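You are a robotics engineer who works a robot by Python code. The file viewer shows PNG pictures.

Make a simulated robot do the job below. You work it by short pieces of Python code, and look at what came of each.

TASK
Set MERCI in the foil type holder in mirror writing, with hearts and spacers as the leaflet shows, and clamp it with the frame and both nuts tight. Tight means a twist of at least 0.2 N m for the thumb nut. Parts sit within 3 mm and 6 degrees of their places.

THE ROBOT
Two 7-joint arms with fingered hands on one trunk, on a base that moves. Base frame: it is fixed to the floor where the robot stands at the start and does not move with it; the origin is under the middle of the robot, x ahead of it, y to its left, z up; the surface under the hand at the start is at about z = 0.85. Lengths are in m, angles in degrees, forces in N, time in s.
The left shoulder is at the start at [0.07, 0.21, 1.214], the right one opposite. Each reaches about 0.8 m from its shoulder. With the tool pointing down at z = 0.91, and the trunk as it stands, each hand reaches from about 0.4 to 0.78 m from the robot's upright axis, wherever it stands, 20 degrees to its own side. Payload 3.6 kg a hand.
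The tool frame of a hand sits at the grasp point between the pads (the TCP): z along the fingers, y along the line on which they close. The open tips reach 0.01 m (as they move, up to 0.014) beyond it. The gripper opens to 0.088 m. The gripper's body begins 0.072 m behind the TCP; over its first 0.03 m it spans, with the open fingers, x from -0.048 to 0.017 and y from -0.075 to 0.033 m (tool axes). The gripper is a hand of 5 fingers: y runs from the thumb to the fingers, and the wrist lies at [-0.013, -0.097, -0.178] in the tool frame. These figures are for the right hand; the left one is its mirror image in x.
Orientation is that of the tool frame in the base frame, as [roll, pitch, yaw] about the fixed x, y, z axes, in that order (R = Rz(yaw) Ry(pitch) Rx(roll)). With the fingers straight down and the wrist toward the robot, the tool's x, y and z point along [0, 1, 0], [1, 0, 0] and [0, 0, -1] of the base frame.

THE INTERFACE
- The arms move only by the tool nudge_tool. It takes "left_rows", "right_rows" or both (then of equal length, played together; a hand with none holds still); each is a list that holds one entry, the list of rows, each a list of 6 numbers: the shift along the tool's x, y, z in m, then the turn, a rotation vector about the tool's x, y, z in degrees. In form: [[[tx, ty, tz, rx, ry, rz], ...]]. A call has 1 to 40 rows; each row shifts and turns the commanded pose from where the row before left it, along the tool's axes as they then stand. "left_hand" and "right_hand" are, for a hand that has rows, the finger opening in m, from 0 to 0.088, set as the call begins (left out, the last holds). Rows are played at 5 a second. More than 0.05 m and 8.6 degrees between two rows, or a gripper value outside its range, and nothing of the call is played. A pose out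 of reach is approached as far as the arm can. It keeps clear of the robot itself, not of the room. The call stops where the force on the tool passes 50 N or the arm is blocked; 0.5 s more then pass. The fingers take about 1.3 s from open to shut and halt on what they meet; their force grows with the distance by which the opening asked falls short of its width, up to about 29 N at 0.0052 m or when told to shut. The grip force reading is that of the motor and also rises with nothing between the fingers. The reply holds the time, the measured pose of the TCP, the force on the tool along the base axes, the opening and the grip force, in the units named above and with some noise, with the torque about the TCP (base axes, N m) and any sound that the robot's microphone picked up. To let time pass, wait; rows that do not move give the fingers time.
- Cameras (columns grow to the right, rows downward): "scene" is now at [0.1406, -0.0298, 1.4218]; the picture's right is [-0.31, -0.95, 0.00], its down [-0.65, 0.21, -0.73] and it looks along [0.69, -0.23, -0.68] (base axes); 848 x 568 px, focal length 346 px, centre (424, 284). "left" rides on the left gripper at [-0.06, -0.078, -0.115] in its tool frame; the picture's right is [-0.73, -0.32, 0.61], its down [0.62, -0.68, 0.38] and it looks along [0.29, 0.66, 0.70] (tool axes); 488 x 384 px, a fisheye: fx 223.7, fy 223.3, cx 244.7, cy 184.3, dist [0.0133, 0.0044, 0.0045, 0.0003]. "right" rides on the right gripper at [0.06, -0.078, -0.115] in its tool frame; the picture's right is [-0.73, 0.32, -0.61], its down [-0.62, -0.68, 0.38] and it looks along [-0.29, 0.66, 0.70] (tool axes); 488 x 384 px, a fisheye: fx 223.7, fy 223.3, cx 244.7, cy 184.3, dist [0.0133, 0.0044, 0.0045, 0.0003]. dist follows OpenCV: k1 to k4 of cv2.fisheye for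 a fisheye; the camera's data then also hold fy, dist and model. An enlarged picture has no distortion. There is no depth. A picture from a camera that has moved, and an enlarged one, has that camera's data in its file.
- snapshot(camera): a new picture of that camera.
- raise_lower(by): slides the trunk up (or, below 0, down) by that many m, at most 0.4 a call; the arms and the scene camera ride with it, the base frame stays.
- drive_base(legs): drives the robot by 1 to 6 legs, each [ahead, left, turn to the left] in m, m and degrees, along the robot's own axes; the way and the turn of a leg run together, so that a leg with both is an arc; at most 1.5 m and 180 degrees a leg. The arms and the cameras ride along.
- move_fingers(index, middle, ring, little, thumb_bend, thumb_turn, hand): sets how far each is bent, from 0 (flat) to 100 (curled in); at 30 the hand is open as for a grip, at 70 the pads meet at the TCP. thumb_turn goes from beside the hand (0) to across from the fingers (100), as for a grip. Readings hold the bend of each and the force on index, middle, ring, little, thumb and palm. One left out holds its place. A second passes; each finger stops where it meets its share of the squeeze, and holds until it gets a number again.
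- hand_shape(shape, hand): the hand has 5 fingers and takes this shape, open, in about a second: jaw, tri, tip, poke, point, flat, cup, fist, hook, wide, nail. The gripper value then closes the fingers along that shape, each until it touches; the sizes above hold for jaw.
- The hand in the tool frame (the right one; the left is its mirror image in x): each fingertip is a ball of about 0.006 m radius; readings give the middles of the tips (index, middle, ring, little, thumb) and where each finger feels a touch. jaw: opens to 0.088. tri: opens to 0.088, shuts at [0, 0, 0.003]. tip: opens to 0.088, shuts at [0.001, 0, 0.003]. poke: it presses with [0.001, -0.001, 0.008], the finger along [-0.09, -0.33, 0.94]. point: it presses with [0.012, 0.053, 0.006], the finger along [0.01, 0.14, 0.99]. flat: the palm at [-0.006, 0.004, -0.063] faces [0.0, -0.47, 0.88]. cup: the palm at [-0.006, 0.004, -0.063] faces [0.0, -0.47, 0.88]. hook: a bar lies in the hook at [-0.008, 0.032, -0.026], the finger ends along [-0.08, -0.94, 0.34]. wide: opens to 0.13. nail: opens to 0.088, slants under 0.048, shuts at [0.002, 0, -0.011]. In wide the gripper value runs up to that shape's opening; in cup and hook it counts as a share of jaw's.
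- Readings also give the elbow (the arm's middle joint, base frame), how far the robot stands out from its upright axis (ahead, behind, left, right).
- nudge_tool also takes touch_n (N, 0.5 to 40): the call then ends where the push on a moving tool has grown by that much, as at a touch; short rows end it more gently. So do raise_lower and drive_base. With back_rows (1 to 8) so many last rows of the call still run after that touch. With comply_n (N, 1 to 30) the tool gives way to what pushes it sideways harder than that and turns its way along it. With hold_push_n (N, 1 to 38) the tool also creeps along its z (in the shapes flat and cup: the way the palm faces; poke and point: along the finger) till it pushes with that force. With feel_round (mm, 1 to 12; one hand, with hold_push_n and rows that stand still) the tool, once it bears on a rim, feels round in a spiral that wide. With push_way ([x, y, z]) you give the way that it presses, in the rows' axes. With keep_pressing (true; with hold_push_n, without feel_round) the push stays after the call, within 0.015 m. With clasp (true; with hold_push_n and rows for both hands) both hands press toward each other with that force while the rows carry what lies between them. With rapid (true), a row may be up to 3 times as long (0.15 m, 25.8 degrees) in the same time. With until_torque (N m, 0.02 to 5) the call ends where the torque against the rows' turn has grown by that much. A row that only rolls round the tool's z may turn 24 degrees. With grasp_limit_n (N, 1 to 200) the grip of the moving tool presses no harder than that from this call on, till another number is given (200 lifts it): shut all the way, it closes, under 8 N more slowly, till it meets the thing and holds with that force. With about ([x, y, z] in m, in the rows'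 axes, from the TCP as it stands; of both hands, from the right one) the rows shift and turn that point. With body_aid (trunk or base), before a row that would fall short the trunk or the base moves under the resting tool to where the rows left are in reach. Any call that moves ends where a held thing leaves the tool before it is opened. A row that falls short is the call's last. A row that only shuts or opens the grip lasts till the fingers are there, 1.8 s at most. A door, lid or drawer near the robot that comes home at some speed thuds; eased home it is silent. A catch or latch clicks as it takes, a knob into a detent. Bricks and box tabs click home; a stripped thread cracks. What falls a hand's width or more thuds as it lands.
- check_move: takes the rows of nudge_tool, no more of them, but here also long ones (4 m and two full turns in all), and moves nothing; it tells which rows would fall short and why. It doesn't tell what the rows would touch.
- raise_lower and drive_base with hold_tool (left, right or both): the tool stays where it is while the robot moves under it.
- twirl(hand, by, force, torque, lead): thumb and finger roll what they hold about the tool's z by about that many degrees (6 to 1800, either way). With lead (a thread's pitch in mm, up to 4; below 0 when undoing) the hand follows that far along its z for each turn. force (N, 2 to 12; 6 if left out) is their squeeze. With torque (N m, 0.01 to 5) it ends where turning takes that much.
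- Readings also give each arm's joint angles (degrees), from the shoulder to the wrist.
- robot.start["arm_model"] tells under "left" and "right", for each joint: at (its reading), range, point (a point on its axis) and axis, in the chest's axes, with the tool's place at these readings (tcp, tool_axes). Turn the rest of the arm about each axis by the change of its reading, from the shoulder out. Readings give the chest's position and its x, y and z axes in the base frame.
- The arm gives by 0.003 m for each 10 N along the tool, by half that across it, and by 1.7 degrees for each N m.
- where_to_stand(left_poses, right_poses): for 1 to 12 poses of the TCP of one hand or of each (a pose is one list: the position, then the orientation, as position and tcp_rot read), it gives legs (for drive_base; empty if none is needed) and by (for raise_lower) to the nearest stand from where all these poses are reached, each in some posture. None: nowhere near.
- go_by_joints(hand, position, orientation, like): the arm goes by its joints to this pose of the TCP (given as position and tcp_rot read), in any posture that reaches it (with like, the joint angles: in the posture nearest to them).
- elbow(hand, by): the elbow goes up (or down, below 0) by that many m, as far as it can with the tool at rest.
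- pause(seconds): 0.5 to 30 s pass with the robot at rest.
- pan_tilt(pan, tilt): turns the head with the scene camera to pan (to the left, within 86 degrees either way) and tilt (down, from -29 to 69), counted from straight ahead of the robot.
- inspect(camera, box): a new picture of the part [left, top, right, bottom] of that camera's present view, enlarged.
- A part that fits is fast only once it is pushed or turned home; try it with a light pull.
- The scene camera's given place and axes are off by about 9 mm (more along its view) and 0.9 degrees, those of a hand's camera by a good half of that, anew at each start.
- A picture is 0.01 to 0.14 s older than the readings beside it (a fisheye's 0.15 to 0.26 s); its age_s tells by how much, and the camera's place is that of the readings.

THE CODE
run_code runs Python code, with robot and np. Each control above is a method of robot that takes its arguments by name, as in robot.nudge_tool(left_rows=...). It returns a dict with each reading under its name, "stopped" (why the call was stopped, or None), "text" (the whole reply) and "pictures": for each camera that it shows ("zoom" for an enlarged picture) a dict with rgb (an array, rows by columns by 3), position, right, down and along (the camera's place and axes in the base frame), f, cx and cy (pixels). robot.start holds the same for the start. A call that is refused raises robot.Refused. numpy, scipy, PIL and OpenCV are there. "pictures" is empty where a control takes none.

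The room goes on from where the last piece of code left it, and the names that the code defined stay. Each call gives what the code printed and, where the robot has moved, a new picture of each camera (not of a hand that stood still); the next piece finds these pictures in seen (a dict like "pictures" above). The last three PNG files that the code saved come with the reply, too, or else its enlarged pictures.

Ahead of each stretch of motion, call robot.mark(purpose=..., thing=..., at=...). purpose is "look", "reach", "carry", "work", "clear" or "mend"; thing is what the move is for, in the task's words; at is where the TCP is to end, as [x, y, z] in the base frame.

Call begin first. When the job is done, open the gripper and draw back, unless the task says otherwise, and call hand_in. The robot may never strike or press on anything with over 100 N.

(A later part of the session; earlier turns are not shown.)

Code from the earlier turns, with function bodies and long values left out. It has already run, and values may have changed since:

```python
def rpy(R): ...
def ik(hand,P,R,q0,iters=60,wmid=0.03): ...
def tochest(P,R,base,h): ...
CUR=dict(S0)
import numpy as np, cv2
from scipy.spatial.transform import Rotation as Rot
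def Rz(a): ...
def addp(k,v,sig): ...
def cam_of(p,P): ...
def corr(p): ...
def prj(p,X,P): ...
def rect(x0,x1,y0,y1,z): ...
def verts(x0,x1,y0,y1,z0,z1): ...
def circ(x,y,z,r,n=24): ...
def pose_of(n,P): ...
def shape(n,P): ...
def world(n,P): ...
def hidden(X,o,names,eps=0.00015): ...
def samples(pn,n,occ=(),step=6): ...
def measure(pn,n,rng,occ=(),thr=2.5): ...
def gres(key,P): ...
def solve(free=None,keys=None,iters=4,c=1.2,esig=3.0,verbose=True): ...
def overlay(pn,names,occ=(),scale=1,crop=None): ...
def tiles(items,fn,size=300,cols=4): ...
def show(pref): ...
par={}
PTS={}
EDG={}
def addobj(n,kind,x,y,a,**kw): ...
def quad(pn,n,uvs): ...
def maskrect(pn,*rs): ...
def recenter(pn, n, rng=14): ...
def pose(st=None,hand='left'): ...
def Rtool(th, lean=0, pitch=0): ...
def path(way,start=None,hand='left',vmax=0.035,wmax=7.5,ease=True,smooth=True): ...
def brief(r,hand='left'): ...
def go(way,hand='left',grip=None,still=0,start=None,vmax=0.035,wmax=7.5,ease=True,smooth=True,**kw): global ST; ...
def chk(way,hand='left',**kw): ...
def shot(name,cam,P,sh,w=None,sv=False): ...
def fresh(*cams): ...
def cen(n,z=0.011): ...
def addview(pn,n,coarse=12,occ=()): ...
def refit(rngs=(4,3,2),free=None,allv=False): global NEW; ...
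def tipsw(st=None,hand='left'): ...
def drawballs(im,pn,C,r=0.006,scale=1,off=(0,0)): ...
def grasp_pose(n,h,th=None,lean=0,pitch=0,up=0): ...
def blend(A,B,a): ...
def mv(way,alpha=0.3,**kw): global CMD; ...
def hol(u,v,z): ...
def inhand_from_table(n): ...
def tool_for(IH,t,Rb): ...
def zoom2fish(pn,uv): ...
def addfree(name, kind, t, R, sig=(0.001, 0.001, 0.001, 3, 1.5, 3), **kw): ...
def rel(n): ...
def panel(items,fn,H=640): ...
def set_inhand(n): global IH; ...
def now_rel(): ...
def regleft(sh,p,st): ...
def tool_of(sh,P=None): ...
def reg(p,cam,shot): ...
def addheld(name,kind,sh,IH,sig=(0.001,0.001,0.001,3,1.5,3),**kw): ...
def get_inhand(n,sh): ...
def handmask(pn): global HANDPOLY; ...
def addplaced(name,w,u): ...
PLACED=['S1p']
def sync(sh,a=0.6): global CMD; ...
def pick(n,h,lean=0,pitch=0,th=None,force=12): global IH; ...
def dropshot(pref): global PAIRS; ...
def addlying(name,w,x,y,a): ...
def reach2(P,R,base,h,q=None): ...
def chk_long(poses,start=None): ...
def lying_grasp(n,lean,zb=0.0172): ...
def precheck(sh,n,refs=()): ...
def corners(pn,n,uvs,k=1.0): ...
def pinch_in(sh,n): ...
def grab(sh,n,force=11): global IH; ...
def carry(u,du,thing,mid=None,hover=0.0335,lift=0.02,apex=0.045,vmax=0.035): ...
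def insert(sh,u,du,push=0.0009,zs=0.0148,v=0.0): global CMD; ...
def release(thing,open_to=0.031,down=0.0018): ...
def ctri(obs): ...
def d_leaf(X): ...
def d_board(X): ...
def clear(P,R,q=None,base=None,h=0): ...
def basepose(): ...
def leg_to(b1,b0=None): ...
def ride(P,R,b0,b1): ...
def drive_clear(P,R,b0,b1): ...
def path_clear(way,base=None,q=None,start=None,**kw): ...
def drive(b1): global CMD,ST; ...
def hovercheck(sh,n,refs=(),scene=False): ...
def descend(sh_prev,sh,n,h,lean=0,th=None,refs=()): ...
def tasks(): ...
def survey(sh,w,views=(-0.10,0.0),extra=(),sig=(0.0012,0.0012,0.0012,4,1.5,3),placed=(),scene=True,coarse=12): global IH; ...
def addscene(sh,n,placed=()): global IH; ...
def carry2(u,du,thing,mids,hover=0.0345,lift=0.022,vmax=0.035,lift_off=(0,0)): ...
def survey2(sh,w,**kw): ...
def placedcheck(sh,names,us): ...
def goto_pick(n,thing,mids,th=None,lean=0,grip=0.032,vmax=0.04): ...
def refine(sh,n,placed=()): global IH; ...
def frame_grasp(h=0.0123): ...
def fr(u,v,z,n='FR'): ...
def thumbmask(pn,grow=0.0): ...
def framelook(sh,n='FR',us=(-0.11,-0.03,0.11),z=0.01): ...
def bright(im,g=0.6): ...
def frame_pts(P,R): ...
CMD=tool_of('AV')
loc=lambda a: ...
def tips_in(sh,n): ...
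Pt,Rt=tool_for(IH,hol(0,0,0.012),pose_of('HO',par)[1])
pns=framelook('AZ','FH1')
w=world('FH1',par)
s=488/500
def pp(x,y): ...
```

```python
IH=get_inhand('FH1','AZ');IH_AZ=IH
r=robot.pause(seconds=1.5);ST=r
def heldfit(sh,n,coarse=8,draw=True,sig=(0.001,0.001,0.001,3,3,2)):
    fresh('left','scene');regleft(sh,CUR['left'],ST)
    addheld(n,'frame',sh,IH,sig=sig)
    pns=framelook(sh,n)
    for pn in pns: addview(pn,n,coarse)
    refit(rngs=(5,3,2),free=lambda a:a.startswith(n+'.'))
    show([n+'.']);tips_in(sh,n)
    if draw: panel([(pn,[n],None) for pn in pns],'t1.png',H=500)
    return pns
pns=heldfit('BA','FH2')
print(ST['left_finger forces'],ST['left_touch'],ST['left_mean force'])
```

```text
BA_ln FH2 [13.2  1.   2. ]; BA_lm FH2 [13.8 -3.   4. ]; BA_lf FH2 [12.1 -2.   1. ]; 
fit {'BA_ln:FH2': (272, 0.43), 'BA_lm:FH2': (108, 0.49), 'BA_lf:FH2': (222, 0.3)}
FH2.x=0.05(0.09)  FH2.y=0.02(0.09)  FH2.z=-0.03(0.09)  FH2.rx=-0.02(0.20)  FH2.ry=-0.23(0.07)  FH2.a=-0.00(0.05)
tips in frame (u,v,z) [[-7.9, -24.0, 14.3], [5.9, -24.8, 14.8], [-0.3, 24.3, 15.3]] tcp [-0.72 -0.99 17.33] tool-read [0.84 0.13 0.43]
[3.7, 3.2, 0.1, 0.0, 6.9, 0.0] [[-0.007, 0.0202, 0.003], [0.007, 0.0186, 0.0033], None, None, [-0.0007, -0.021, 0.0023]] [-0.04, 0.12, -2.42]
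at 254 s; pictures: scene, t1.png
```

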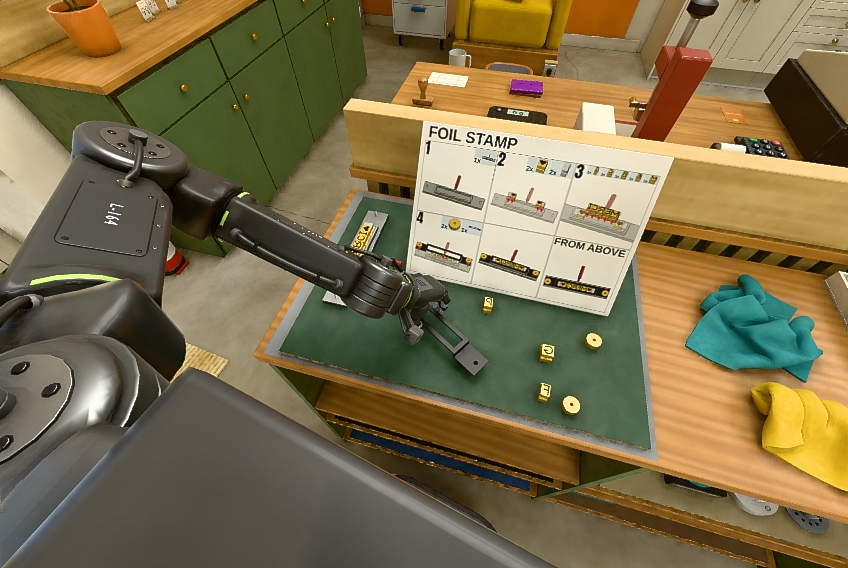

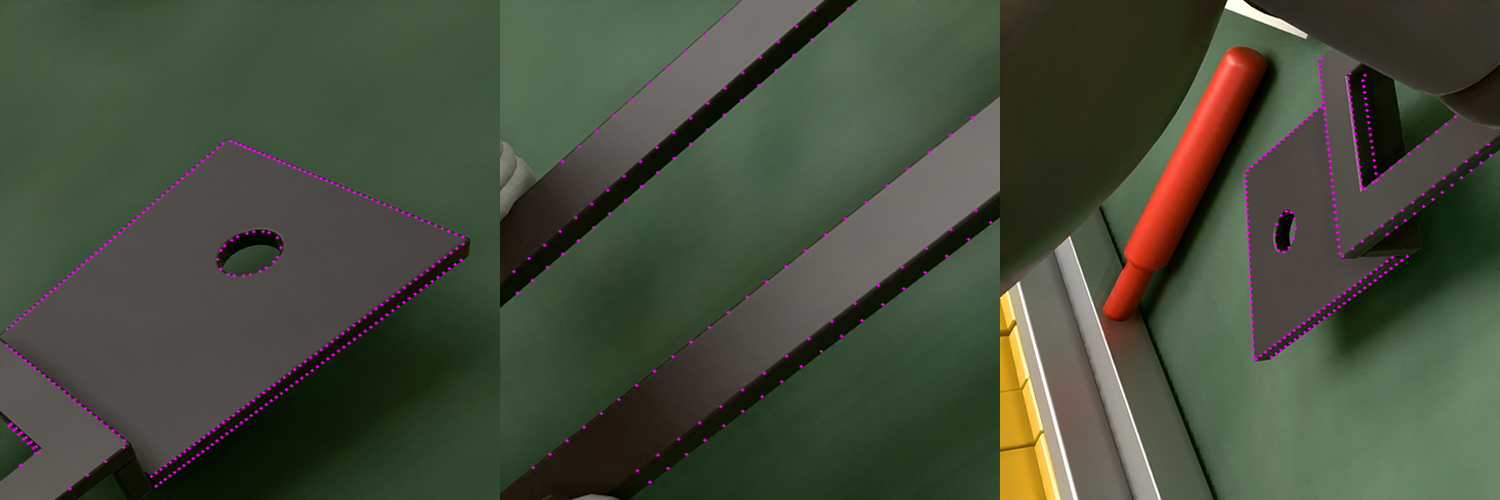

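```python
IH=get_inhand('FH2','BA');sync('BA',0.6)
z0=par['z0']
def fpose(x,y,zb,a): return tool_for(IH,np.array([x,y,z0+zb]),Rz(a))
print(np.round(Rz(90),2))
hx,hy,ha=par['HO.x'],par['HO.y'],par['HO.a']
way=[fpose(0.554,-0.078,0.043,53),fpose(0.570,-0.005,0.056,32),fpose(0.625,0.068,0.056,9),fpose(0.678,0.099,0.051,ha+0.5)]
way=[(P,R) for P,R in way]+[(*fpose(hx,hy,0.038,ha),0.008)]
rows=path_clear(way,vmax=0.022,wmax=5)
rr,PP,RR=path(way,start=CMD,vmax=0.022,wmax=5)
for P,R in zip(PP,RR):
    c=frame_pts(P,R);print((P*1000).round(0),round(rpy(R)[2],1),'far',(c[2:]*1000).round(0).tolist(),'zmin',round((c[:,2].min()-z0)*1000,1))
print(robot.check_move(left_rows=[np.array(rows).tolist()])['text'][:600])
```

```text
[[ 0. -1.  0.]
 [ 1.  0.  0.]
 [ 0.  0.  1.]]
rows 16 min leaflet/board/mat [ 66 182  64] ik err 0 q end [  88.   60. -122.   69.  147.  -55. -100.]
[555. -86. 910.] 54.9 far [[648.0, 14.0, 891.0], [616.0, 37.0, 891.0]] zmin 31.1
[555. -74. 922.] 51.1 far [[654.0, 20.0, 905.0], [624.0, 45.0, 905.0]] zmin 45.1
[557. -58. 927.] 46.2 far [[664.0, 27.0, 909.0], [636.0, 54.0, 909.0]] zmin 50.0
[560. -40. 930.] 41.2 far [[675.0, 36.0, 913.0], [649.0, 65.0, 913.0]] zmin 53.5
[565. -21. 932.] 36.2 far [[686.0, 44.0, 915.0], [663.0, 76.0, 915.0]] zmin 55.5
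[571.  -4. 933.] 31.3 far [[697.0, 51.0, 915.0], [676.0, 84.0, 915.0]] zmin 56.0
[579.  13. 933.] 26.3 far [[709.0, 57.0, 915.0], [692.0, 92.0, 915.0]] zmin 56.0
[590.  30. 933.] 21.3 far [[723.0, 62.0, 915.0], [709.0, 98.0, 915.0]] zmin 56.0
[603.  46. 933.] 16.4 far [[739.0, 66.0, 915.0], [728.0, 104.0, 915.0]] zmin 56.0
[617.  60. 933.] 11.4 far [[754.0, 69.0, 915.0], [747.0, 108.0, 915.0]] zmin 56.0
[633.  74. 933.] 7.2 far [[771.0, 73.0, 915.0], [766.0, 112.0, 915.0]] zmin 55.8
[656.  88. 931.] 3.8 far [[793.0, 78.0, 914.0], [790.0, 117.0, 914.0]] zmin 54.3
[674.  97. 929.] 0.4 far [[810.0, 79.0, 911.0], [810.0, 119.0, 911.0]] zmin 51.9
[682.  99. 925.] -0.8 far [[818.0, 79.0, 907.0], [819.0, 118.0, 907.0]] zmin 48.0
[687. 100. 918.] -1.0 far [[823.0, 79.0, 901.0], [823.0, 119.0, 901.0]] zmin 41.2
[687. 100. 915.] -1.1 far [[823.0, 79.0, 897.0], [824.0, 119.0, 897.0]] zmin 38.0
every row is in reach
left fingertips at the last pose, as now bent (base frame): [[0.681, 0.078, 0.912], [0.695, 0.077, 0.912], [0.707, 0.106, 0.97], [0.717, 0.106, 0.975], [0.689, 0.126, 0.913]]
at 254 s; pictures: scene
```

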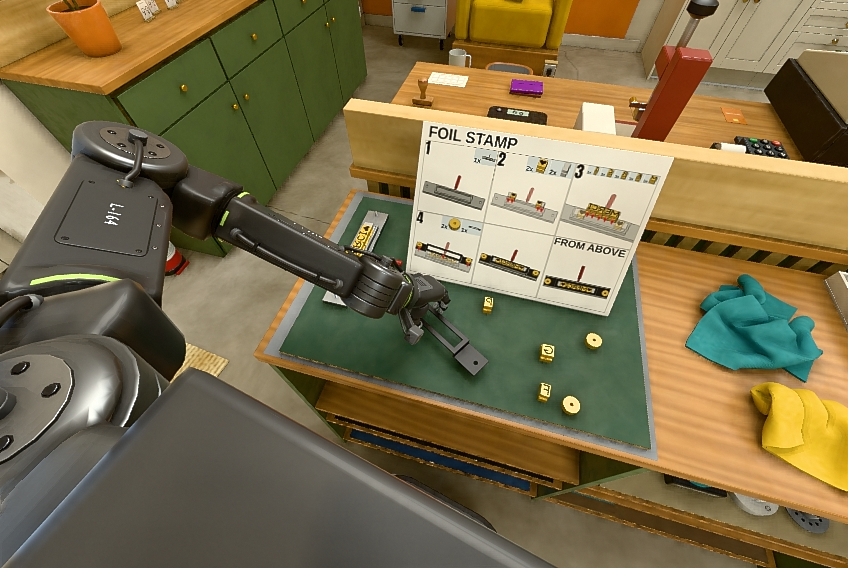

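```python
def qtrack(way,**kw):
    rows,PP,RR=path(way,start=CMD,**kw);base=basepose();q=np.array(ST['left_joint angles']);h=ST['chest position'][2]-1.214
    for P,R in zip(PP,RR):
        q,e=ik('left',*tochest(P,R,base,h),q);print(q.round(),round(e*1000,1))
qtrack(way,vmax=0.022,wmax=5)
for j in robot.start['arm_model']['left']['joints'] if isinstance(robot.start['arm_model']['left'],dict) and 'joints' in robot.start['arm_model']['left'] else [robot.start['arm_model']['left']]: print(j)
```

```text
[  86.   57. -124.  128.   22.  -49.   79.] 0.0
[  90.   60. -126.  130.   24.  -46.   73.] 0.0
[  94.   64. -130.  129.   28.  -39.   64.] 0.0
[ 100.   67. -135.  128.   34.  -32.   53.] 0.1
[ 107.   69. -142.  125.   44.  -25.   39.] 0.2
[ 110.   71. -145.  122.   61.  -20.   16.] 0.1
[ 111.   73. -145.  118.   85.  -20.  -12.] 0.1
[ 110.   74. -143.  113.  105.  -23.  -37.] 0.0
[ 106.   74. -137.  107.  119.  -29.  -56.] 0.0
[ 102.   73. -132.  101.  128.  -35.  -69.] 0.1
[  99.   71. -129.   94.  134.  -41.  -79.] 0.0
[  95.   68. -126.   84.  140.  -47.  -88.] 0.0
[  92.   64. -124.   76.  144.  -52.  -95.] 0.0
[  91.   62. -123.   72.  146.  -54.  -98.] 0.0
[  89.   61. -122.   69.  147.  -55.  -99.] 0.3
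[  88.   60. -122.   69.  147.  -55. -100.] 0.0
{'at': [117.36, 51.87, -96.33, 119.3, 77.81, -80.9, 68.8], 'range': [[-66.0, 170.0], [-23.0, 147.0], [-147.0, 147.0], [2.0, 144.0], [-164.0, 164.0], [-81.0, 81.0], [-172.0, 172.0]], 'point': [[0.0674, 0.143, 0.0002], [0.0674, 0.2109, 0.0002], [0.1178, 0.2833, 0.0264], [0.2571, 0.4344, 0.0952], [0.3171, 0.3599, 0.1146], [0.3926, 0.1777, 0.1325], [0.4258, 0.1777, 0.0886]], 'axis': [[0.0, -1.0, 0.0005], [-0.4616, 0.0004, 0.8871], [-0.5477, -0.7868, -0.2846], [0.3818, 0.0676, -0.9218], [-0.3812, 0.92, -0.0904], [-0.7424, -0.363, -0.5632], [-0.6043, -0.0003, 0.7968]], 'slides': [False, False, False, False, False, False, False], 'tcp': [0.49, 0.1651, -0.0451], 'tool_axes': [[-0.0014, 1.0, -0.0007], [1.0, 0.0014, 0.0031], [0.0031, -0.0007, -1.0]]}
at 254 s; pictures: none, as the robot has not moved
```

```python
def qrate(way,**kw):
    rows,PP,RR=path(way,start=CMD,**kw);base=basepose();q=np.array(ST['left_joint angles']);h=ST['chest position'][2]-1.214;Q=[q]
    for P,R in zip(PP,RR):
        q,e=ik('left',*tochest(P,R,base,h),q);Q.append(q)
    Q=np.array(Q);far=np.array([frame_pts(P,R) for P,R in zip(PP,RR)])
    print(len(rows),'max dq',np.abs(np.diff(Q,axis=0)).max(0).round(),'min|q6|',np.abs(Q[:,5]).min().round(),'end',Q[-1].round(),'far ymin where x>0.64',far[:,2:][far[:,2:,0]>0.64][:,1].min().round(3))
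end=[fpose(0.683,0.1005,0.051,ha+0.7),(*fpose(hx,hy,0.038,ha),0.008)]
V={'a':[fpose(0.556,-0.078,0.043,56),fpose(0.595,0.0,0.056,50),fpose(0.65,0.07,0.056,28)]+end,
   'b':[fpose(0.556,-0.078,0.043,55),fpose(0.585,0.0,0.056,42),fpose(0.64,0.07,0.056,20)]+end,
   'c':[fpose(0.558,-0.078,0.043,56.5),fpose(0.61,0.0,0.056,52),fpose(0.668,0.075,0.056,30)]+end}
for k,w_ in V.items(): print(k,end=' ');qrate(w_,vmax=0.02,wmax=4);path_clear(w_,vmax=0.02,wmax=4)
```

```text
a 22 max dq [ 5.  3.  6.  4. 21.  6. 24.] min|q6| 18.0 end [  86.   61. -118.   69.  145.  -56.  -99.] far ymin where x>0.64 0.016
rows 22 min leaflet/board/mat [ 52 182  63] ik err 0 q end [  86.   61. -118.   69.  145.  -56.  -99.]
b 19 max dq [ 5.  4.  5.  5. 20.  6. 24.] min|q6| 19.0 end [  87.   61. -120.   69.  146.  -55.  -99.] far ymin where x>0.64 0.015
rows 19 min leaflet/board/mat [ 62 182  63] ik err 0 q end [  87.   61. -120.   69.  146.  -55.  -99.]
c 22 max dq [ 6.  3.  8.  5. 24.  7. 28.] min|q6| 17.0 end [  85.   61. -116.   69.  144.  -56.  -98.] far ymin where x>0.64 0.016
rows 22 min leaflet/board/mat [ 39 182  63] ik err 0 q end [  85.   61. -116.   69.  144.  -56.  -98.]
at 254 s; pictures: none, as the robot has not moved
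```

```python
robot.mark(purpose='carry',thing='frame',at=Pt.round(4).tolist())
r=mv(V['b'],vmax=0.018,wmax=3.0,still=4)
print(ST['left_finger forces'],ST['left_touch'])
now_rel()
pns=heldfit('BB','FH3',coarse=12)
```

```text
t 260.2 pos [0.6882 0.1008 0.9144] rot [179.8, -1.8, -1.4] F [-0.2, -0.3, -1.7] T [0.01, 0.01, -0.02] gap 0.0354 grip 6.2 ff [3.6, 3.4, 0.0, 0.0, 7.1, 0.1] stopped None
   tips [-0.0085, 0.0229, 0.0027] [-0.0013, -0.0254, 0.0019] q [79.1, 62.3, -106.1, 68.8, 137.1, -58.3, -95.3] chest [0.1146, -0.1603, 1.2573]
   | left_mean force: [-0.06, 0.2, -2.37]
   | left_touch: [[-0.0085, 0.0181, 0.0031], [0.0082, 0.0191, 0.0023], -, -, [-0.0008, -0.0215, 0.0018]]
   | right_mean force: [-0.09, 0.14, -0.14]
   | left joints allow a turn about the tool's z of: [30.0, -40.0]
   err mm [ 0.842   0.3441 -0.3978] deg [ 0.0315 -0.0145 -0.2911]
[3.6, 3.4, 0.0, 0.0, 7.1, 0.1] [[-0.0085, 0.0181, 0.0031], [0.0082, 0.0191, 0.0023], None, None, [-0.0008, -0.0215, 0.0018]]
   block in holder [ 0.8447  0.3658 37.6029] tilt [-0.014  -0.0318] yaw -0.29
BB_ln FH3 [11.1 -6.   8. ]; BB_lm FH3 [14. -5.  9.]; BB_lf FH3 [10.3 -2.   7. ]; 
fit {'BB_ln:FH3': (278, 0.32), 'BB_lm:FH3': (108, 0.24), 'BB_lf:FH3': (227, 0.41)}
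FH3.x=0.14(0.09)  FH3.y=0.20(0.08)  FH3.z=-0.46(0.08)  FH3.rx=-0.35(0.20)  FH3.ry=-0.83(0.07)  FH3.a=0.54(0.04)
tips in frame (u,v,z) [[-9.3, -24.1, 14.9], [7.3, -24.0, 15.4], [-1.6, 24.1, 15.9]] tcp [-0.61 -1.3  17.79] tool-read [-0.2  -0.29  0.21]
at 260 s; pictures: scene, left, t1.png
```

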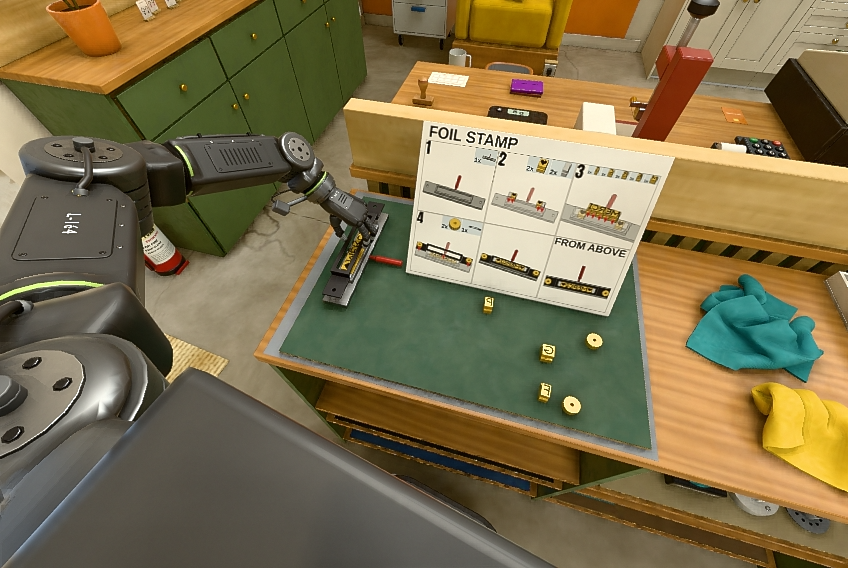

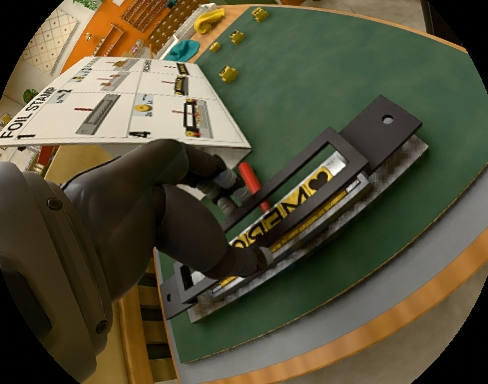

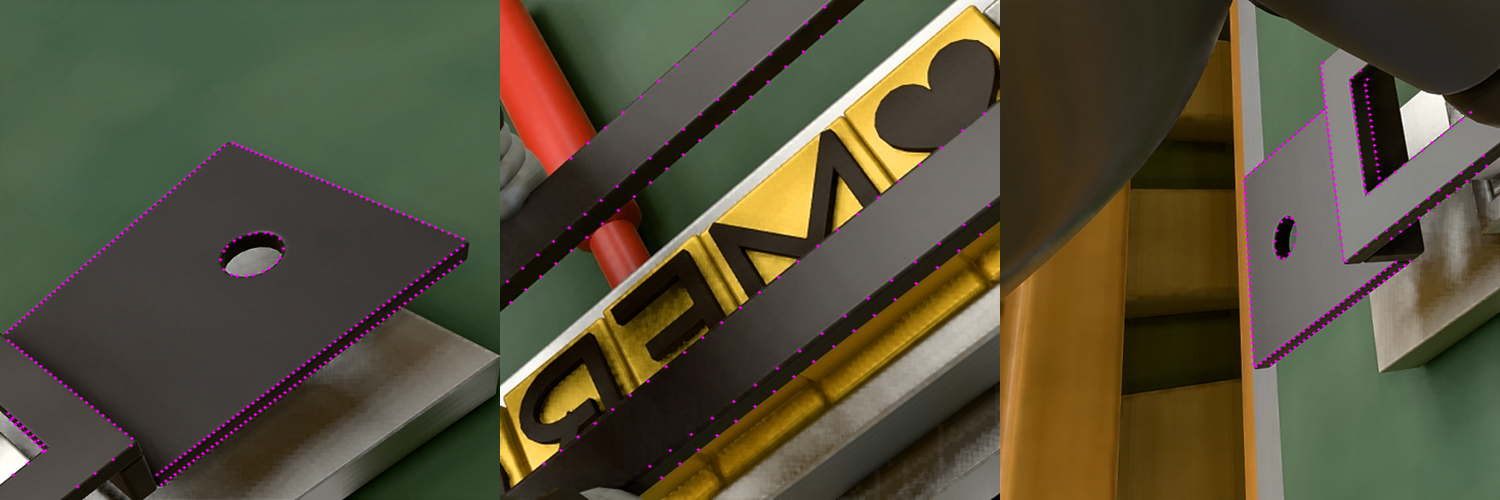

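```python
print(PLACED)
def holdfit(sh,n,coarse=10):
    out=[]
    for a,X in (('hn',hol(-0.112,0.018,0.008)),('hm',hol(-0.045,0.02,0.012)),('hf',hol(0.105,0.02,0.008))):
        pn=sh+'_l'+a;shot(pn,'left',X,sh);thumbmask(pn);addview(pn,'HO',coarse,occ=[n]+list(PLACED));addview(pn,n,3);out.append(pn)
    refit(rngs=(5,3,2),free=lambda a:a.startswith(sh+'_') or a.startswith(n+'.'))
    print('rel',rel(n));t,R=pose_of(n,par);th,Rh=pose_of('HO',par)
    for u in (-1,1): print(' hole',u,((t+R@[u*par['f.sp']/2,0,0]-th)@Rh*1000).round(2))
    print('tool-read',(tool_of(sh)[0]-pose()[0])*1000)
    panel([(pn,['HO',n],None) for pn in out],'t1.png',H=560);return out
o=holdfit('BB','FH3')
```

```text
['S1p', 'H1p', 'S2p', 'H2p', 'Mp', 'Ip', 'Cp', 'Ep', 'Rp']
BB_lhn HO [ 9.6 -4.  -6. ]; BB_lhn FH3 [13.8  0.   1. ]; BB_lhm HO [11.7 -4.  -5. ]; BB_lhm FH3 [15. -3.  3.]; BB_lhf HO [ 9.6 -3.  -4. ]; BB_lhf FH3 [13.7  0.   0. ]; 
fit {'BB_lhn:HO': (60, 0.39), 'BB_lhn:FH3': (173, 0.48), 'BB_lhm:HO': (114, 0.74), 'BB_lhm:FH3': (37, 0.66), 'BB_lhf:HO': (119, 0.35), 'BB_lhf:FH3': (222, 0.42)}
rel (array([ 1.0078,  1.0382, 36.5518]), array([-0.8706,  0.308 ,  0.2448]))
 hole -1 [-120.64    0.52   34.71]
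 hole 1 [122.65   1.56  38.4 ]
tool-read [ 0.0301  0.4608 -0.5715]
at 260 s; pictures: t1.png
```

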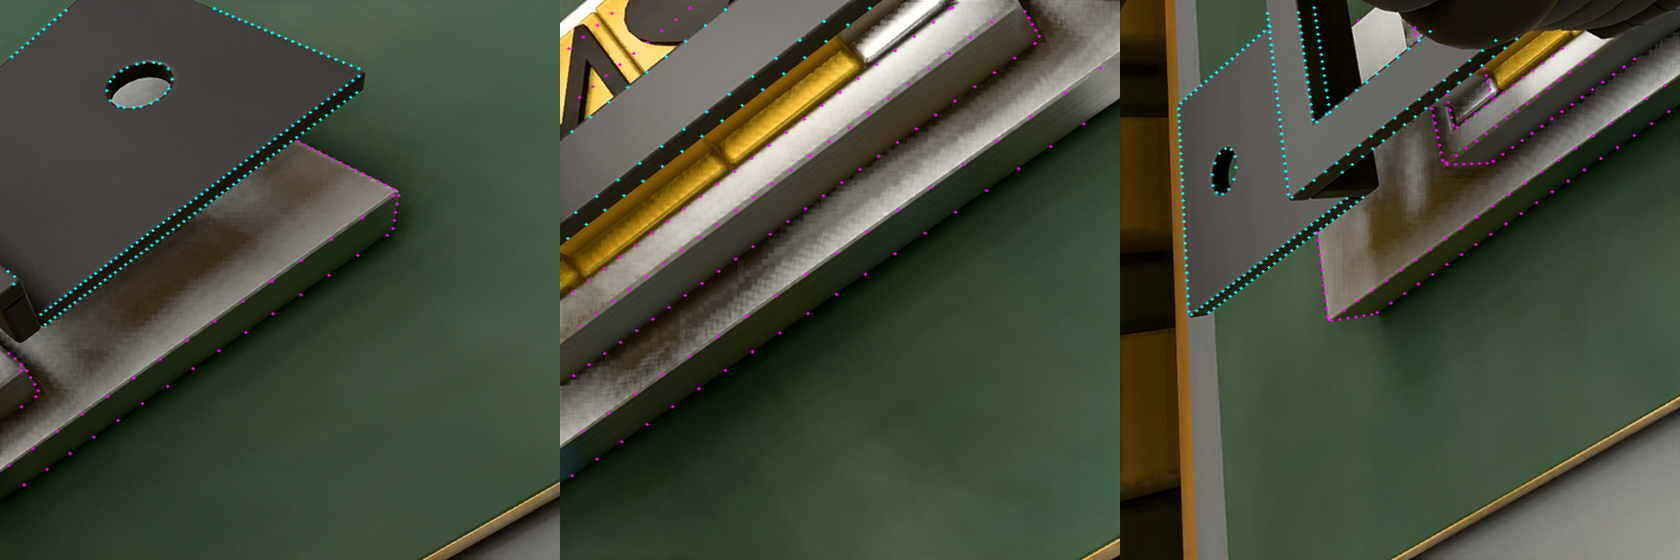

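```python
IH=get_inhand('FH3','BB');sync('BB',0.8)
RH=pose_of('HO',par)[1]
robot.mark(purpose='carry',thing='frame',at=Pt.round(4).tolist())
r=mv([(*tool_for(IH,hol(0,0.0001,0.0292),RH),0.004)],still=3)
print(ST['left_finger forces'],ST['left_touch'])
pns=heldfit('BC','FH4',coarse=10,draw=False)
o=holdfit('BC','FH4')
```

```text
t 261.4 pos [0.6868 0.0996 0.9069] rot [-179.9, -1.1, -1.3] F [0.0, 0.0, -1.8] T [0.0, 0.03, 0.0] gap 0.0355 grip 7.0 ff [3.2, 3.6, 0.0, 0.0, 6.6, 0.0] stopped None
   tips [-0.0085, 0.0229, 0.0027] [-0.0002, -0.0249, 0.0018] q [79.1, 61.0, -107.9, 67.4, 138.4, -57.9, -96.1] chest [0.1138, -0.16, 1.2598]
   | left_mean force: [0.06, 0.2, -2.74]
   | left_touch: [[-0.0077, 0.0177, 0.0034], [0.0078, 0.0189, 0.0019], -, -, [0.0002, -0.0204, 0.002]]
   | right_mean force: [0.19, 0.16, -0.04]
   | left joints allow a turn about the tool's z of: [30.0, -40.0]
   err mm [-0.6682 -0.6435  0.4189] deg [-0.0038 -0.1494  0.3606]
[3.2, 3.6, 0.0, 0.0, 6.6, 0.0] [[-0.0077, 0.0177, 0.0034], [0.0078, 0.0189, 0.0019], None, None, [0.0002, -0.0204, 0.002]]
BC_ln FH4 [6.3 5.  9. ]; BC_lm FH4 [7.7 4.  6. ]; BC_lf FH4 [  8.8  -3.  -10. ]; 
fit {'BC_ln:FH4': (161, 0.31), 'BC_lm:FH4': (64, 0.8), 'BC_lf:FH4': (221, 0.25)}
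FH4.x=0.54(0.09)  FH4.y=-0.36(0.10)  FH4.z=-0.01(0.09)  FH4.rx=0.06(0.31)  FH4.ry=0.04(0.08)  FH4.a=-1.15(0.06)
tips in frame (u,v,z) [[-9.4, -23.9, 15.0], [7.2, -23.5, 15.4], [-1.6, 24.0, 16.0]] tcp [-1.14 -0.95 17.82] tool-read [ 0.53 -0.08  0.82]
BC_lhn HO [ 9. -3. -2.]; BC_lhn FH4 [8.3 3.  2. ]; BC_lhm HO [11.4 -2.  -3. ]; BC_lhm FH4 [13.9  3.   3. ]; BC_lhf HO [ 9.5 -4.   2. ]; BC_lhf FH4 [12.1  0.   0. ]; 
fit {'BC_lhn:HO': (54, 0.48), 'BC_lhn:FH4': (191, 0.15), 'BC_lhm:HO': (110, 0.58), 'BC_lhm:FH4': (42, 0.61), 'BC_lhf:HO': (126, 0.33), 'BC_lhf:FH4': (210, 0.38)}
rel (array([ 0.0656, -0.4819, 29.8485]), array([-0.0103, -0.1742, -1.1802]))
 hole -1 [-121.57    2.02   29.83]
 hole 1 [121.7   -2.99  29.86]
tool-read [0.1535 0.0006 0.208 ]
at 261 s; pictures: scene, left, t1.png
```

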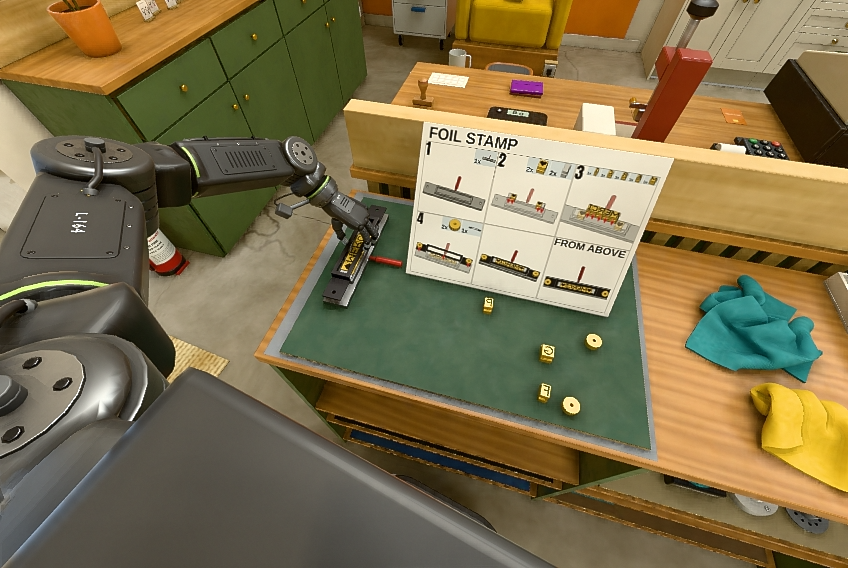

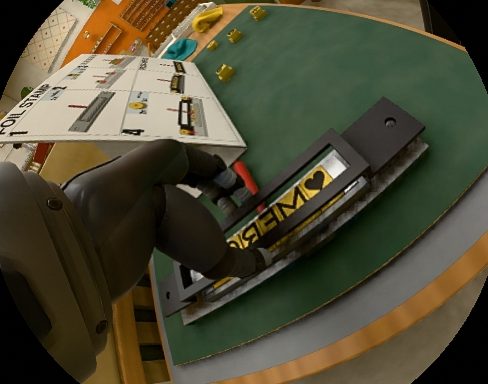

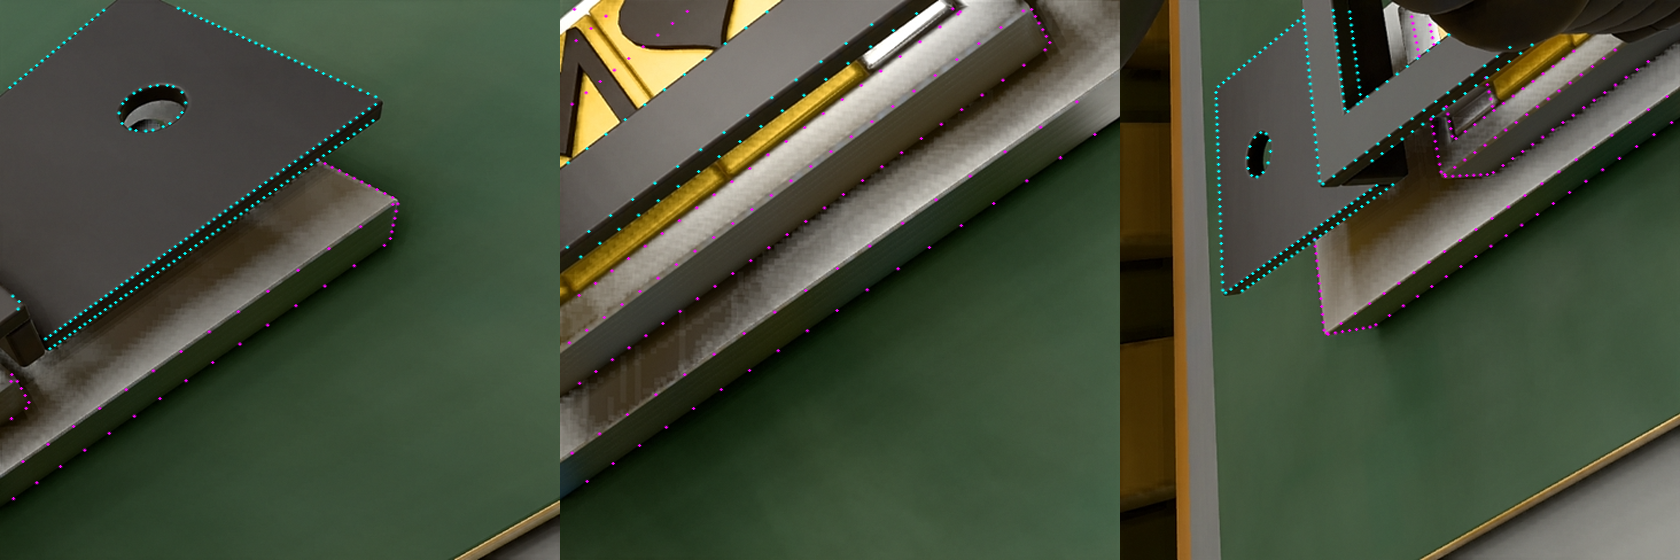

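```python
IH=get_inhand('FH4','BC')
r=robot.pause(seconds=0.7);ST=r
pns=heldfit('BD','FH5',coarse=20,draw=False)
o=holdfit('BD','FH5')
print(ST['left_finger forces'],ST['left_touch'],ST['left_fingertips'])
```

```text
BD_ln FH5 [  6.8  -6.  -10. ]; BD_lm FH5 [ 9.4  6.  -9. ]; BD_lf FH5 [ 8.4  2.  13. ]; 
fit {'BD_ln:FH5': (272, 0.34), 'BD_lm:FH5': (87, 0.41), 'BD_lf:FH5': (221, 0.48)}
FH5.x=-0.55(0.09)  FH5.y=0.11(0.09)  FH5.z=0.01(0.09)  FH5.rx=-0.93(0.25)  FH5.ry=-0.22(0.08)  FH5.a=1.34(0.05)
tips in frame (u,v,z) [[-9.2, -24.5, 14.6], [7.4, -24.4, 15.0], [-1.5, 22.7, 16.6]] tcp [-0.56 -1.73 17.76] tool-read [ 0.48 -0.08  0.82]
BD_lhn HO [ 9.5 -4.  -2. ]; BD_lhn FH5 [13.6 -1.   0. ]; BD_lhm HO [11.3 -5.   1. ]; BD_lhm FH5 [15.  1. -3.]; BD_lhf HO [ 8.9 -4.   1. ]; BD_lhf FH5 [11.5  0.   0. ]; 
fit {'BD_lhn:HO': (56, 0.35), 'BD_lhn:FH5': (183, 0.42), 'BD_lhm:HO': (113, 0.8), 'BD_lhm:FH5': (41, 1.17), 'BD_lhf:HO': (123, 0.38), 'BD_lhf:FH5': (221, 0.46)}
rel (array([-0.4424, -0.237 , 29.8528]), array([-0.2119,  0.2133,  0.2066]))
 hole -1 [-122.1    -0.68   29.4 ]
 hole 1 [121.22   0.2   30.3 ]
tool-read [0.0728 0.0955 0.309 ]
[3.5, 3.3, 0.0, 0.0, 6.6, 0.1] [[-0.0077, 0.0192, 0.0038], [0.0074, 0.0198, 0.003], None, None, [-0.0014, -0.0206, 0.0021]] [[-0.0085, 0.0229, 0.0027], [0.0081, 0.0226, 0.0025], [0.0212, -0.0048, -0.0546], [0.031, -0.0049, -0.0587], [-0.0012, -0.0244, 0.0015]]
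at 262 s; pictures: scene, t1.png
```

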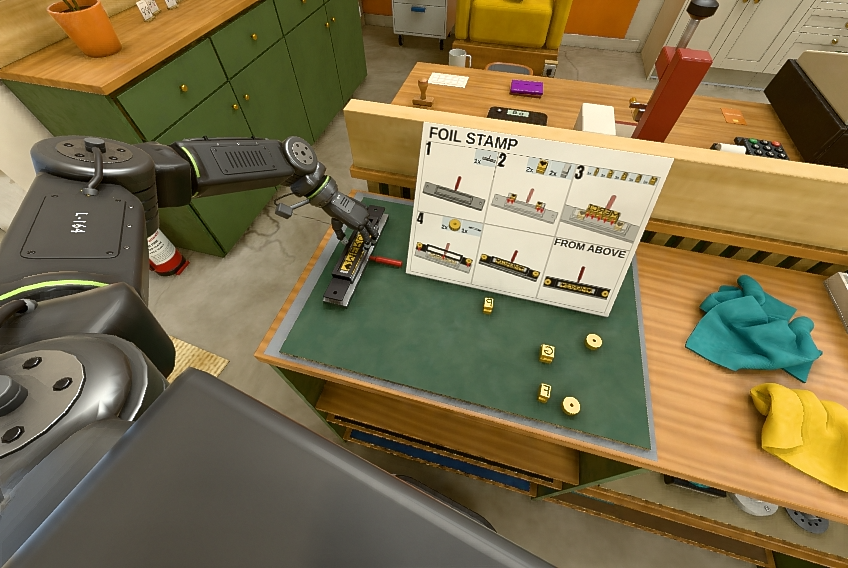

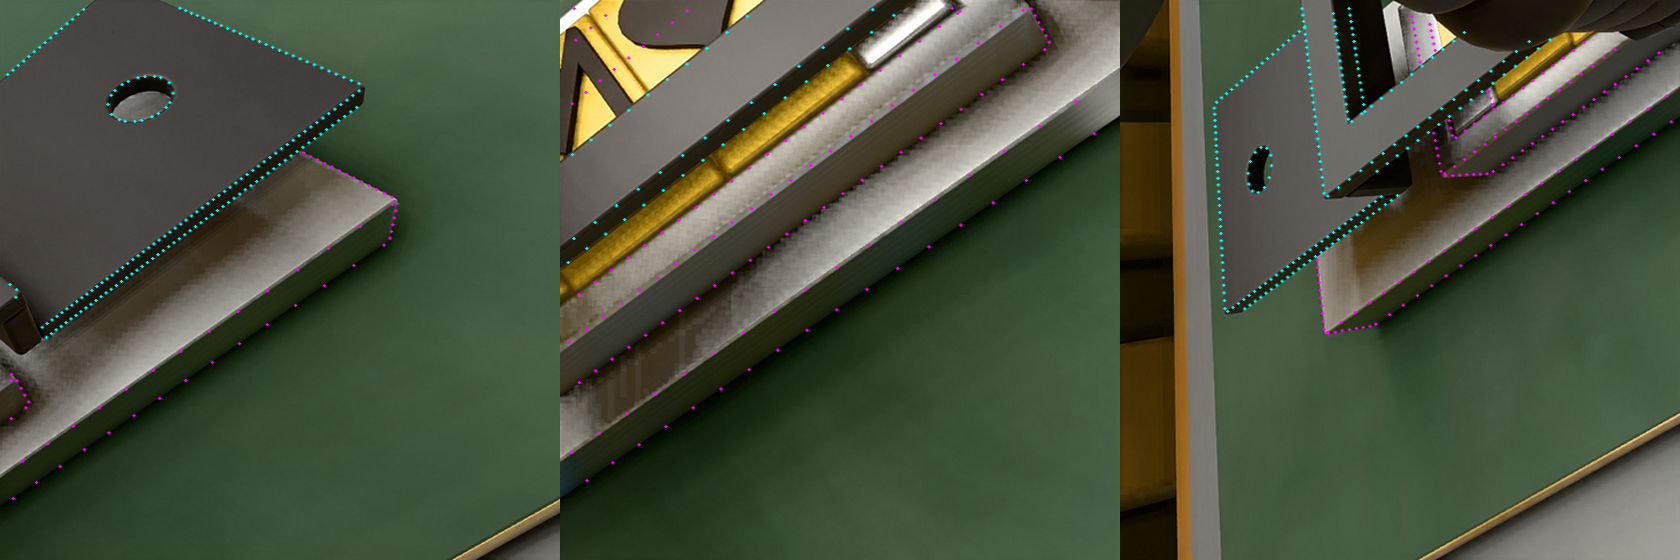

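```python
IH4=get_inhand('FH4','BC');IH5=get_inhand('FH5','BD')
IH=((IH4[0]+IH5[0])/2,Rot.from_matrix([IH4[1],IH5[1]]).mean().as_matrix())
sync('BD',0.9)
robot.mark(purpose='carry',thing='frame',at=Pt.round(4).tolist())
a=tool_for(IH,hol(0,0.0001,0.0275),RH);b=tool_for(IH,hol(0,0.0001,0.022),RH);c=tool_for(IH,hol(0,0.0001,0.0105),RH)
r=mv([(*a,0.0012),(*b,0.0012),(*c,0.002)],touch_n=2.0,still=2,smooth=False)
print(r['text'][:300])
now_rel();print(ST['left_finger forces'],ST['left_touch'])
pns=heldfit('BE','FH6',coarse=20,draw=False)
o=holdfit('BE','FH6')
```

```text
t 265.9 pos [0.6874 0.1007 0.8892] rot [-180.0, -1.0, -0.9] F [-0.8, 0.7, -1.6] T [0.0, -0.02, -0.01] gap 0.0356 grip 7.1 ff [3.3, 3.4, 0.0, 0.0, 6.8, 0.1] stopped stopped in row 16 (left hand): the force on the tool changed by as much as was asked; the commanded pose now lies on the row's line, as far along as the tool got
   tips [-0.0085, 0.0229, 0.0027] [-0.0012, -0.0244, 0.0015] q [76.0, 59.4, -106.8, 64.6, 139.3, -57.2, -97.9] chest [0.1138, -0.16, 1.2598]
   | left_mean force: [0.45, 0.13, -0.72]
   | left_touch: [[-0.0081, 0.0192, 0.0032], [0.0081, 0.0192, 0.0029], -, -, [-0.0009, -0.0204, 0.0016]]
   | right_mean force: [-0.25, -0.46, -0.07]
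   | left joints allow a turn about the tool's z of: [30.0, -40.0]
   | stopped in row 16 (left hand): the force on the tool changed by as much as was asked; the commanded pose now lies on the row's line, as far along as the tool got
   err mm [0.1937 0.6107 1.4409] deg [-0.1657 -0.089   0.0444]
clock: 265.9
left_position: [0.6874, 0.1007, 0.8892]
left_tcp_rot: [-180.0, -1.0, -0.9]
left_wrist_force: [-0.8, 0.7, -1.6]
left_mean force: [0.45, 0.13, -0.72]
left_wrist_torque: [0.0, -0.02, -0.01]
left_finger_gap: 0.0356
left_grasp_force: 7.1
left_shape: tri
left_bend: [54.0, 55.0, 100.0, 100.0, 
   block in holder [ 0.2097  0.6639 11.9382] tilt [-0.0922  0.1639] yaw 0.04
[3.3, 3.4, 0.0, 0.0, 6.8, 0.1] [[-0.0081, 0.0192, 0.0032], [0.0081, 0.0192, 0.0029], None, None, [-0.0009, -0.0204, 0.0016]]
BE_ln FH6 [12.2  0.  -6. ]; BE_lm FH6 [ 9.  1. -3.]; BE_lf FH6 [10.9  2.   2. ]; 
fit {'BE_ln:FH6': (280, 0.38), 'BE_lm:FH6': (83, 0.59), 'BE_lf:FH6': (192, 0.38)}
FH6.x=-0.49(0.09)  FH6.y=0.17(0.09)  FH6.z=0.26(0.10)  FH6.rx=0.19(0.20)  FH6.ry=0.17(0.07)  FH6.a=0.36(0.05)
tips in frame (u,v,z) [[-9.0, -24.4, 14.7], [7.6, -24.2, 15.2], [-1.5, 22.8, 16.0]] tcp [-0.44 -1.57 17.54] tool-read [ 0.45 -0.21  0.44]
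BE_lhn HO [7.3 3.  1. ]; BE_lhn FH6 [12.9  1.   0. ]; BE_lhm HO [11.1  5.   2. ]; BE_lhm FH6 [14.1  1.   1. ]; BE_lhf HO [7.2 0.  4. ]; BE_lhf FH6 [11.6  0.   1. ]; 
fit {'BE_lhn:HO': (53, 0.43), 'BE_lhn:FH6': (198, 0.47), 'BE_lhm:HO': (79, 0.35), 'BE_lhm:FH6': (54, 0.61), 'BE_lhf:HO': (83, 0.18), 'BE_lhf:FH6': (187, 0.41)}
rel (array([ 0.2326,  0.0326, 12.5533]), array([ 0.0805, -0.0701,  0.3559]))
 hole -1 [-121.42   -0.72   12.72]
 hole 1 [121.89   0.79  12.38]
tool-read [ 0.5006 -0.8403  0.3669]
at 266 s; pictures: scene, left, t1.png
```

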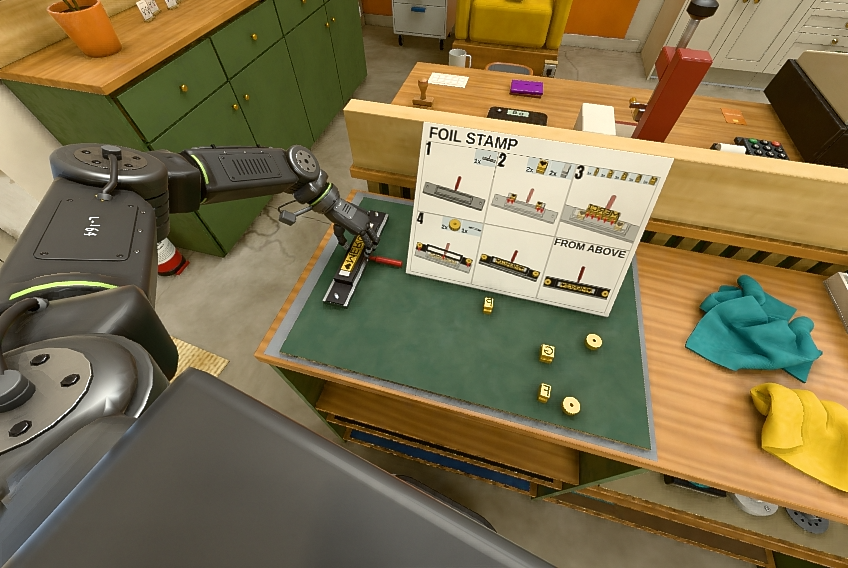

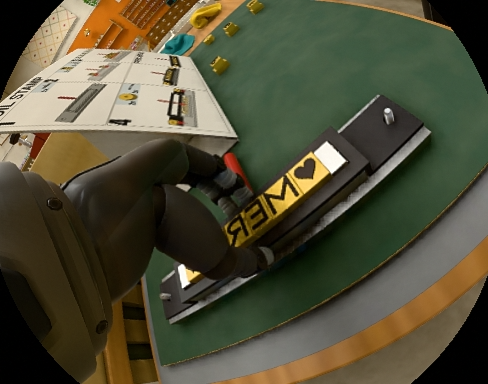

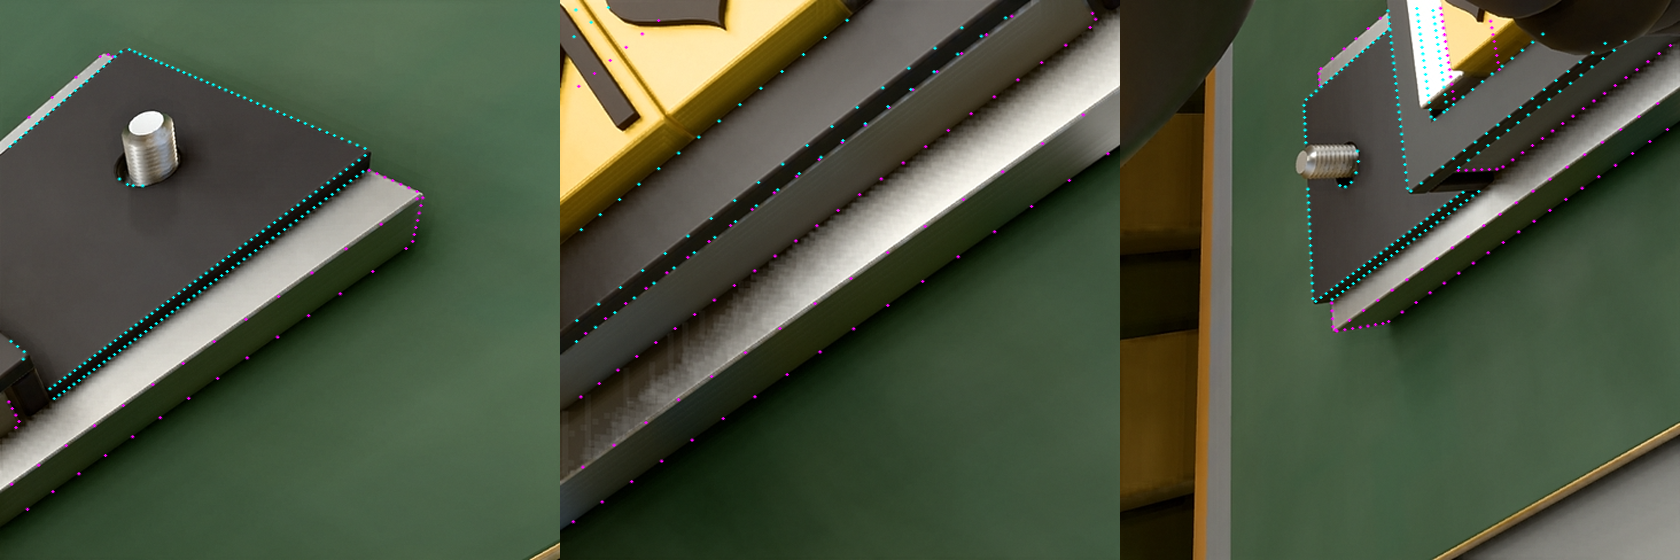

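```python
base=basepose();h=ST['chest position'][2]-1.214
SN=hol(-0.1218,0,0.0);SF=hol(0.1218,0,0.0);print(SN,SF)
def sweep(P,q0,ths):
    q=np.array(q0,float)
    for th in ths:
        R=Rtool(th);q,e=ik('left',*tochest(P,R,base,h),q);c=clear(P,R,q,base,h);print('  th',th,q.round(),round(e*1000,1),np.round(c))
q0=[80.7,53.7,-123.6,123.8,15.8,-48.1,84.7]
for nm,P in (('near',SN+[0,0,0.03]),('far',SF+[0,0,0.03]),('N2',cen('N2',0.012)),('N1',cen('N1',0.012))):
    print(nm,P);sweep(P,q0,range(-20,-121,-15))
print(robot.start['text'][:0])
```

```text
[0.5663 0.1037 0.8595] [0.8099 0.0992 0.8595]
near [0.5663 0.1037 0.8895]
  th -20 [  90.   88. -131.  122.   23.  -31.   66.] 0.1 [119   2 308  43]
  th -35 [  92.   88. -132.  118.   46.  -21.   32.] 0.3 [115   2 312  43]
  th -50 [  95.   87. -134.  113.   87.  -18.  -19.] 0.1 [113   2 308  43]
  th -65 [  94.   85. -132.  107.  117.  -25.  -58.] 0.0 [115   2 306  43]
  th -80 [  92.   81. -129.  101.  129.  -35.  -80.] 0.0 [120   2 306  43]
  th -95 [  90.   77. -127.   96.  134.  -46.  -95.] 0.2 [127   1 289  43]
  th -110 [  89.   72. -126.   91.  135.  -55. -107.] 0.1 [124  11 265  43]
far [0.8099 0.0992 0.8895]
  th -20 [  85.   49. -125.   60.  111.  -18.   -3.] 0.1 [61 20 64 43]
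  th -35 [  75.   49. -105.   51.  125.  -31.  -40.] 0.0 [87 20 69 43]
  th -50 [ 70.  44. -94.  37. 133. -46. -67.] 0.2 [111  20  65  43]
  th -65 [ 69.  28. -88.   4. 137. -68. -93.] 9.0 [109   4  62  43]
  th -80 [  69.   28.  -88.    4.  136.  -76. -104.] 29.3 [105   4  62  43]
  th -95 [  70.   28.  -91.    4.  136.  -79. -115.] 42.1 [103   4  45  43]
  th -110 [  71.   27.  -96.    4.  137.  -79. -126.] 56.9 [101   3  21  43]
N2 [ 0.4589 -0.3596  0.8715]
  th -20 [  78.   -7. -120.   99.   36.  -78.  117.] 0.0 [154   2 377  25]
  th -35 [  81.   -4. -123.  102.   32.  -67.  109.] 0.0 [159   2 372  25]
  th -50 [  85.   -1. -126.  103.   29.  -55.   99.] 0.1 [163  11 371  25]
  th -65 [  88.   -0. -129.  103.   28.  -41.   90.] 0.1 [160  11 373  25]
  th -80 [  92.   -1. -133.  100.   29.  -26.   80.] 0.1 [159  11 380  25]
  th -95 [  96.   -5. -139.   96.   30.   -9.   73.] 0.1 [160  11 384  25]
  th -110 [  99.  -10. -145.   90.   29.    7.   68.] 0.1 [164  11 364  25]
N1 [ 0.591  -0.4004  0.8715]
  th -20 [  72.   -6. -108.   70.   37.  -64.   89.] 0.0 [ 29   1 274  25]
  th -35 [  73.   -2. -109.   73.   39.  -53.   77.] 0.1 [ 33   1 279  25]
  th -50 [  75.    0. -112.   73.   46.  -41.   62.] 0.3 [ 38   1 275  25]
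  th -65 [  79.    0. -116.   70.   62.  -29.   39.] 0.1 [ 42  11 272  25]
  th -80 [  79.   -0. -116.   65.   91.  -25.   -1.] 0.0 [ 41  11 272  25]
  th -95 [  72.   -0. -105.   56.  106.  -36.  -38.] 0.0 [ 42  11 255  25]
  th -110 [ 69.  -5. -97.  43. 114. -50. -64.] 0.1 [ 46  11 231  25]
at 266 s; pictures: none, as the robot has not moved
```

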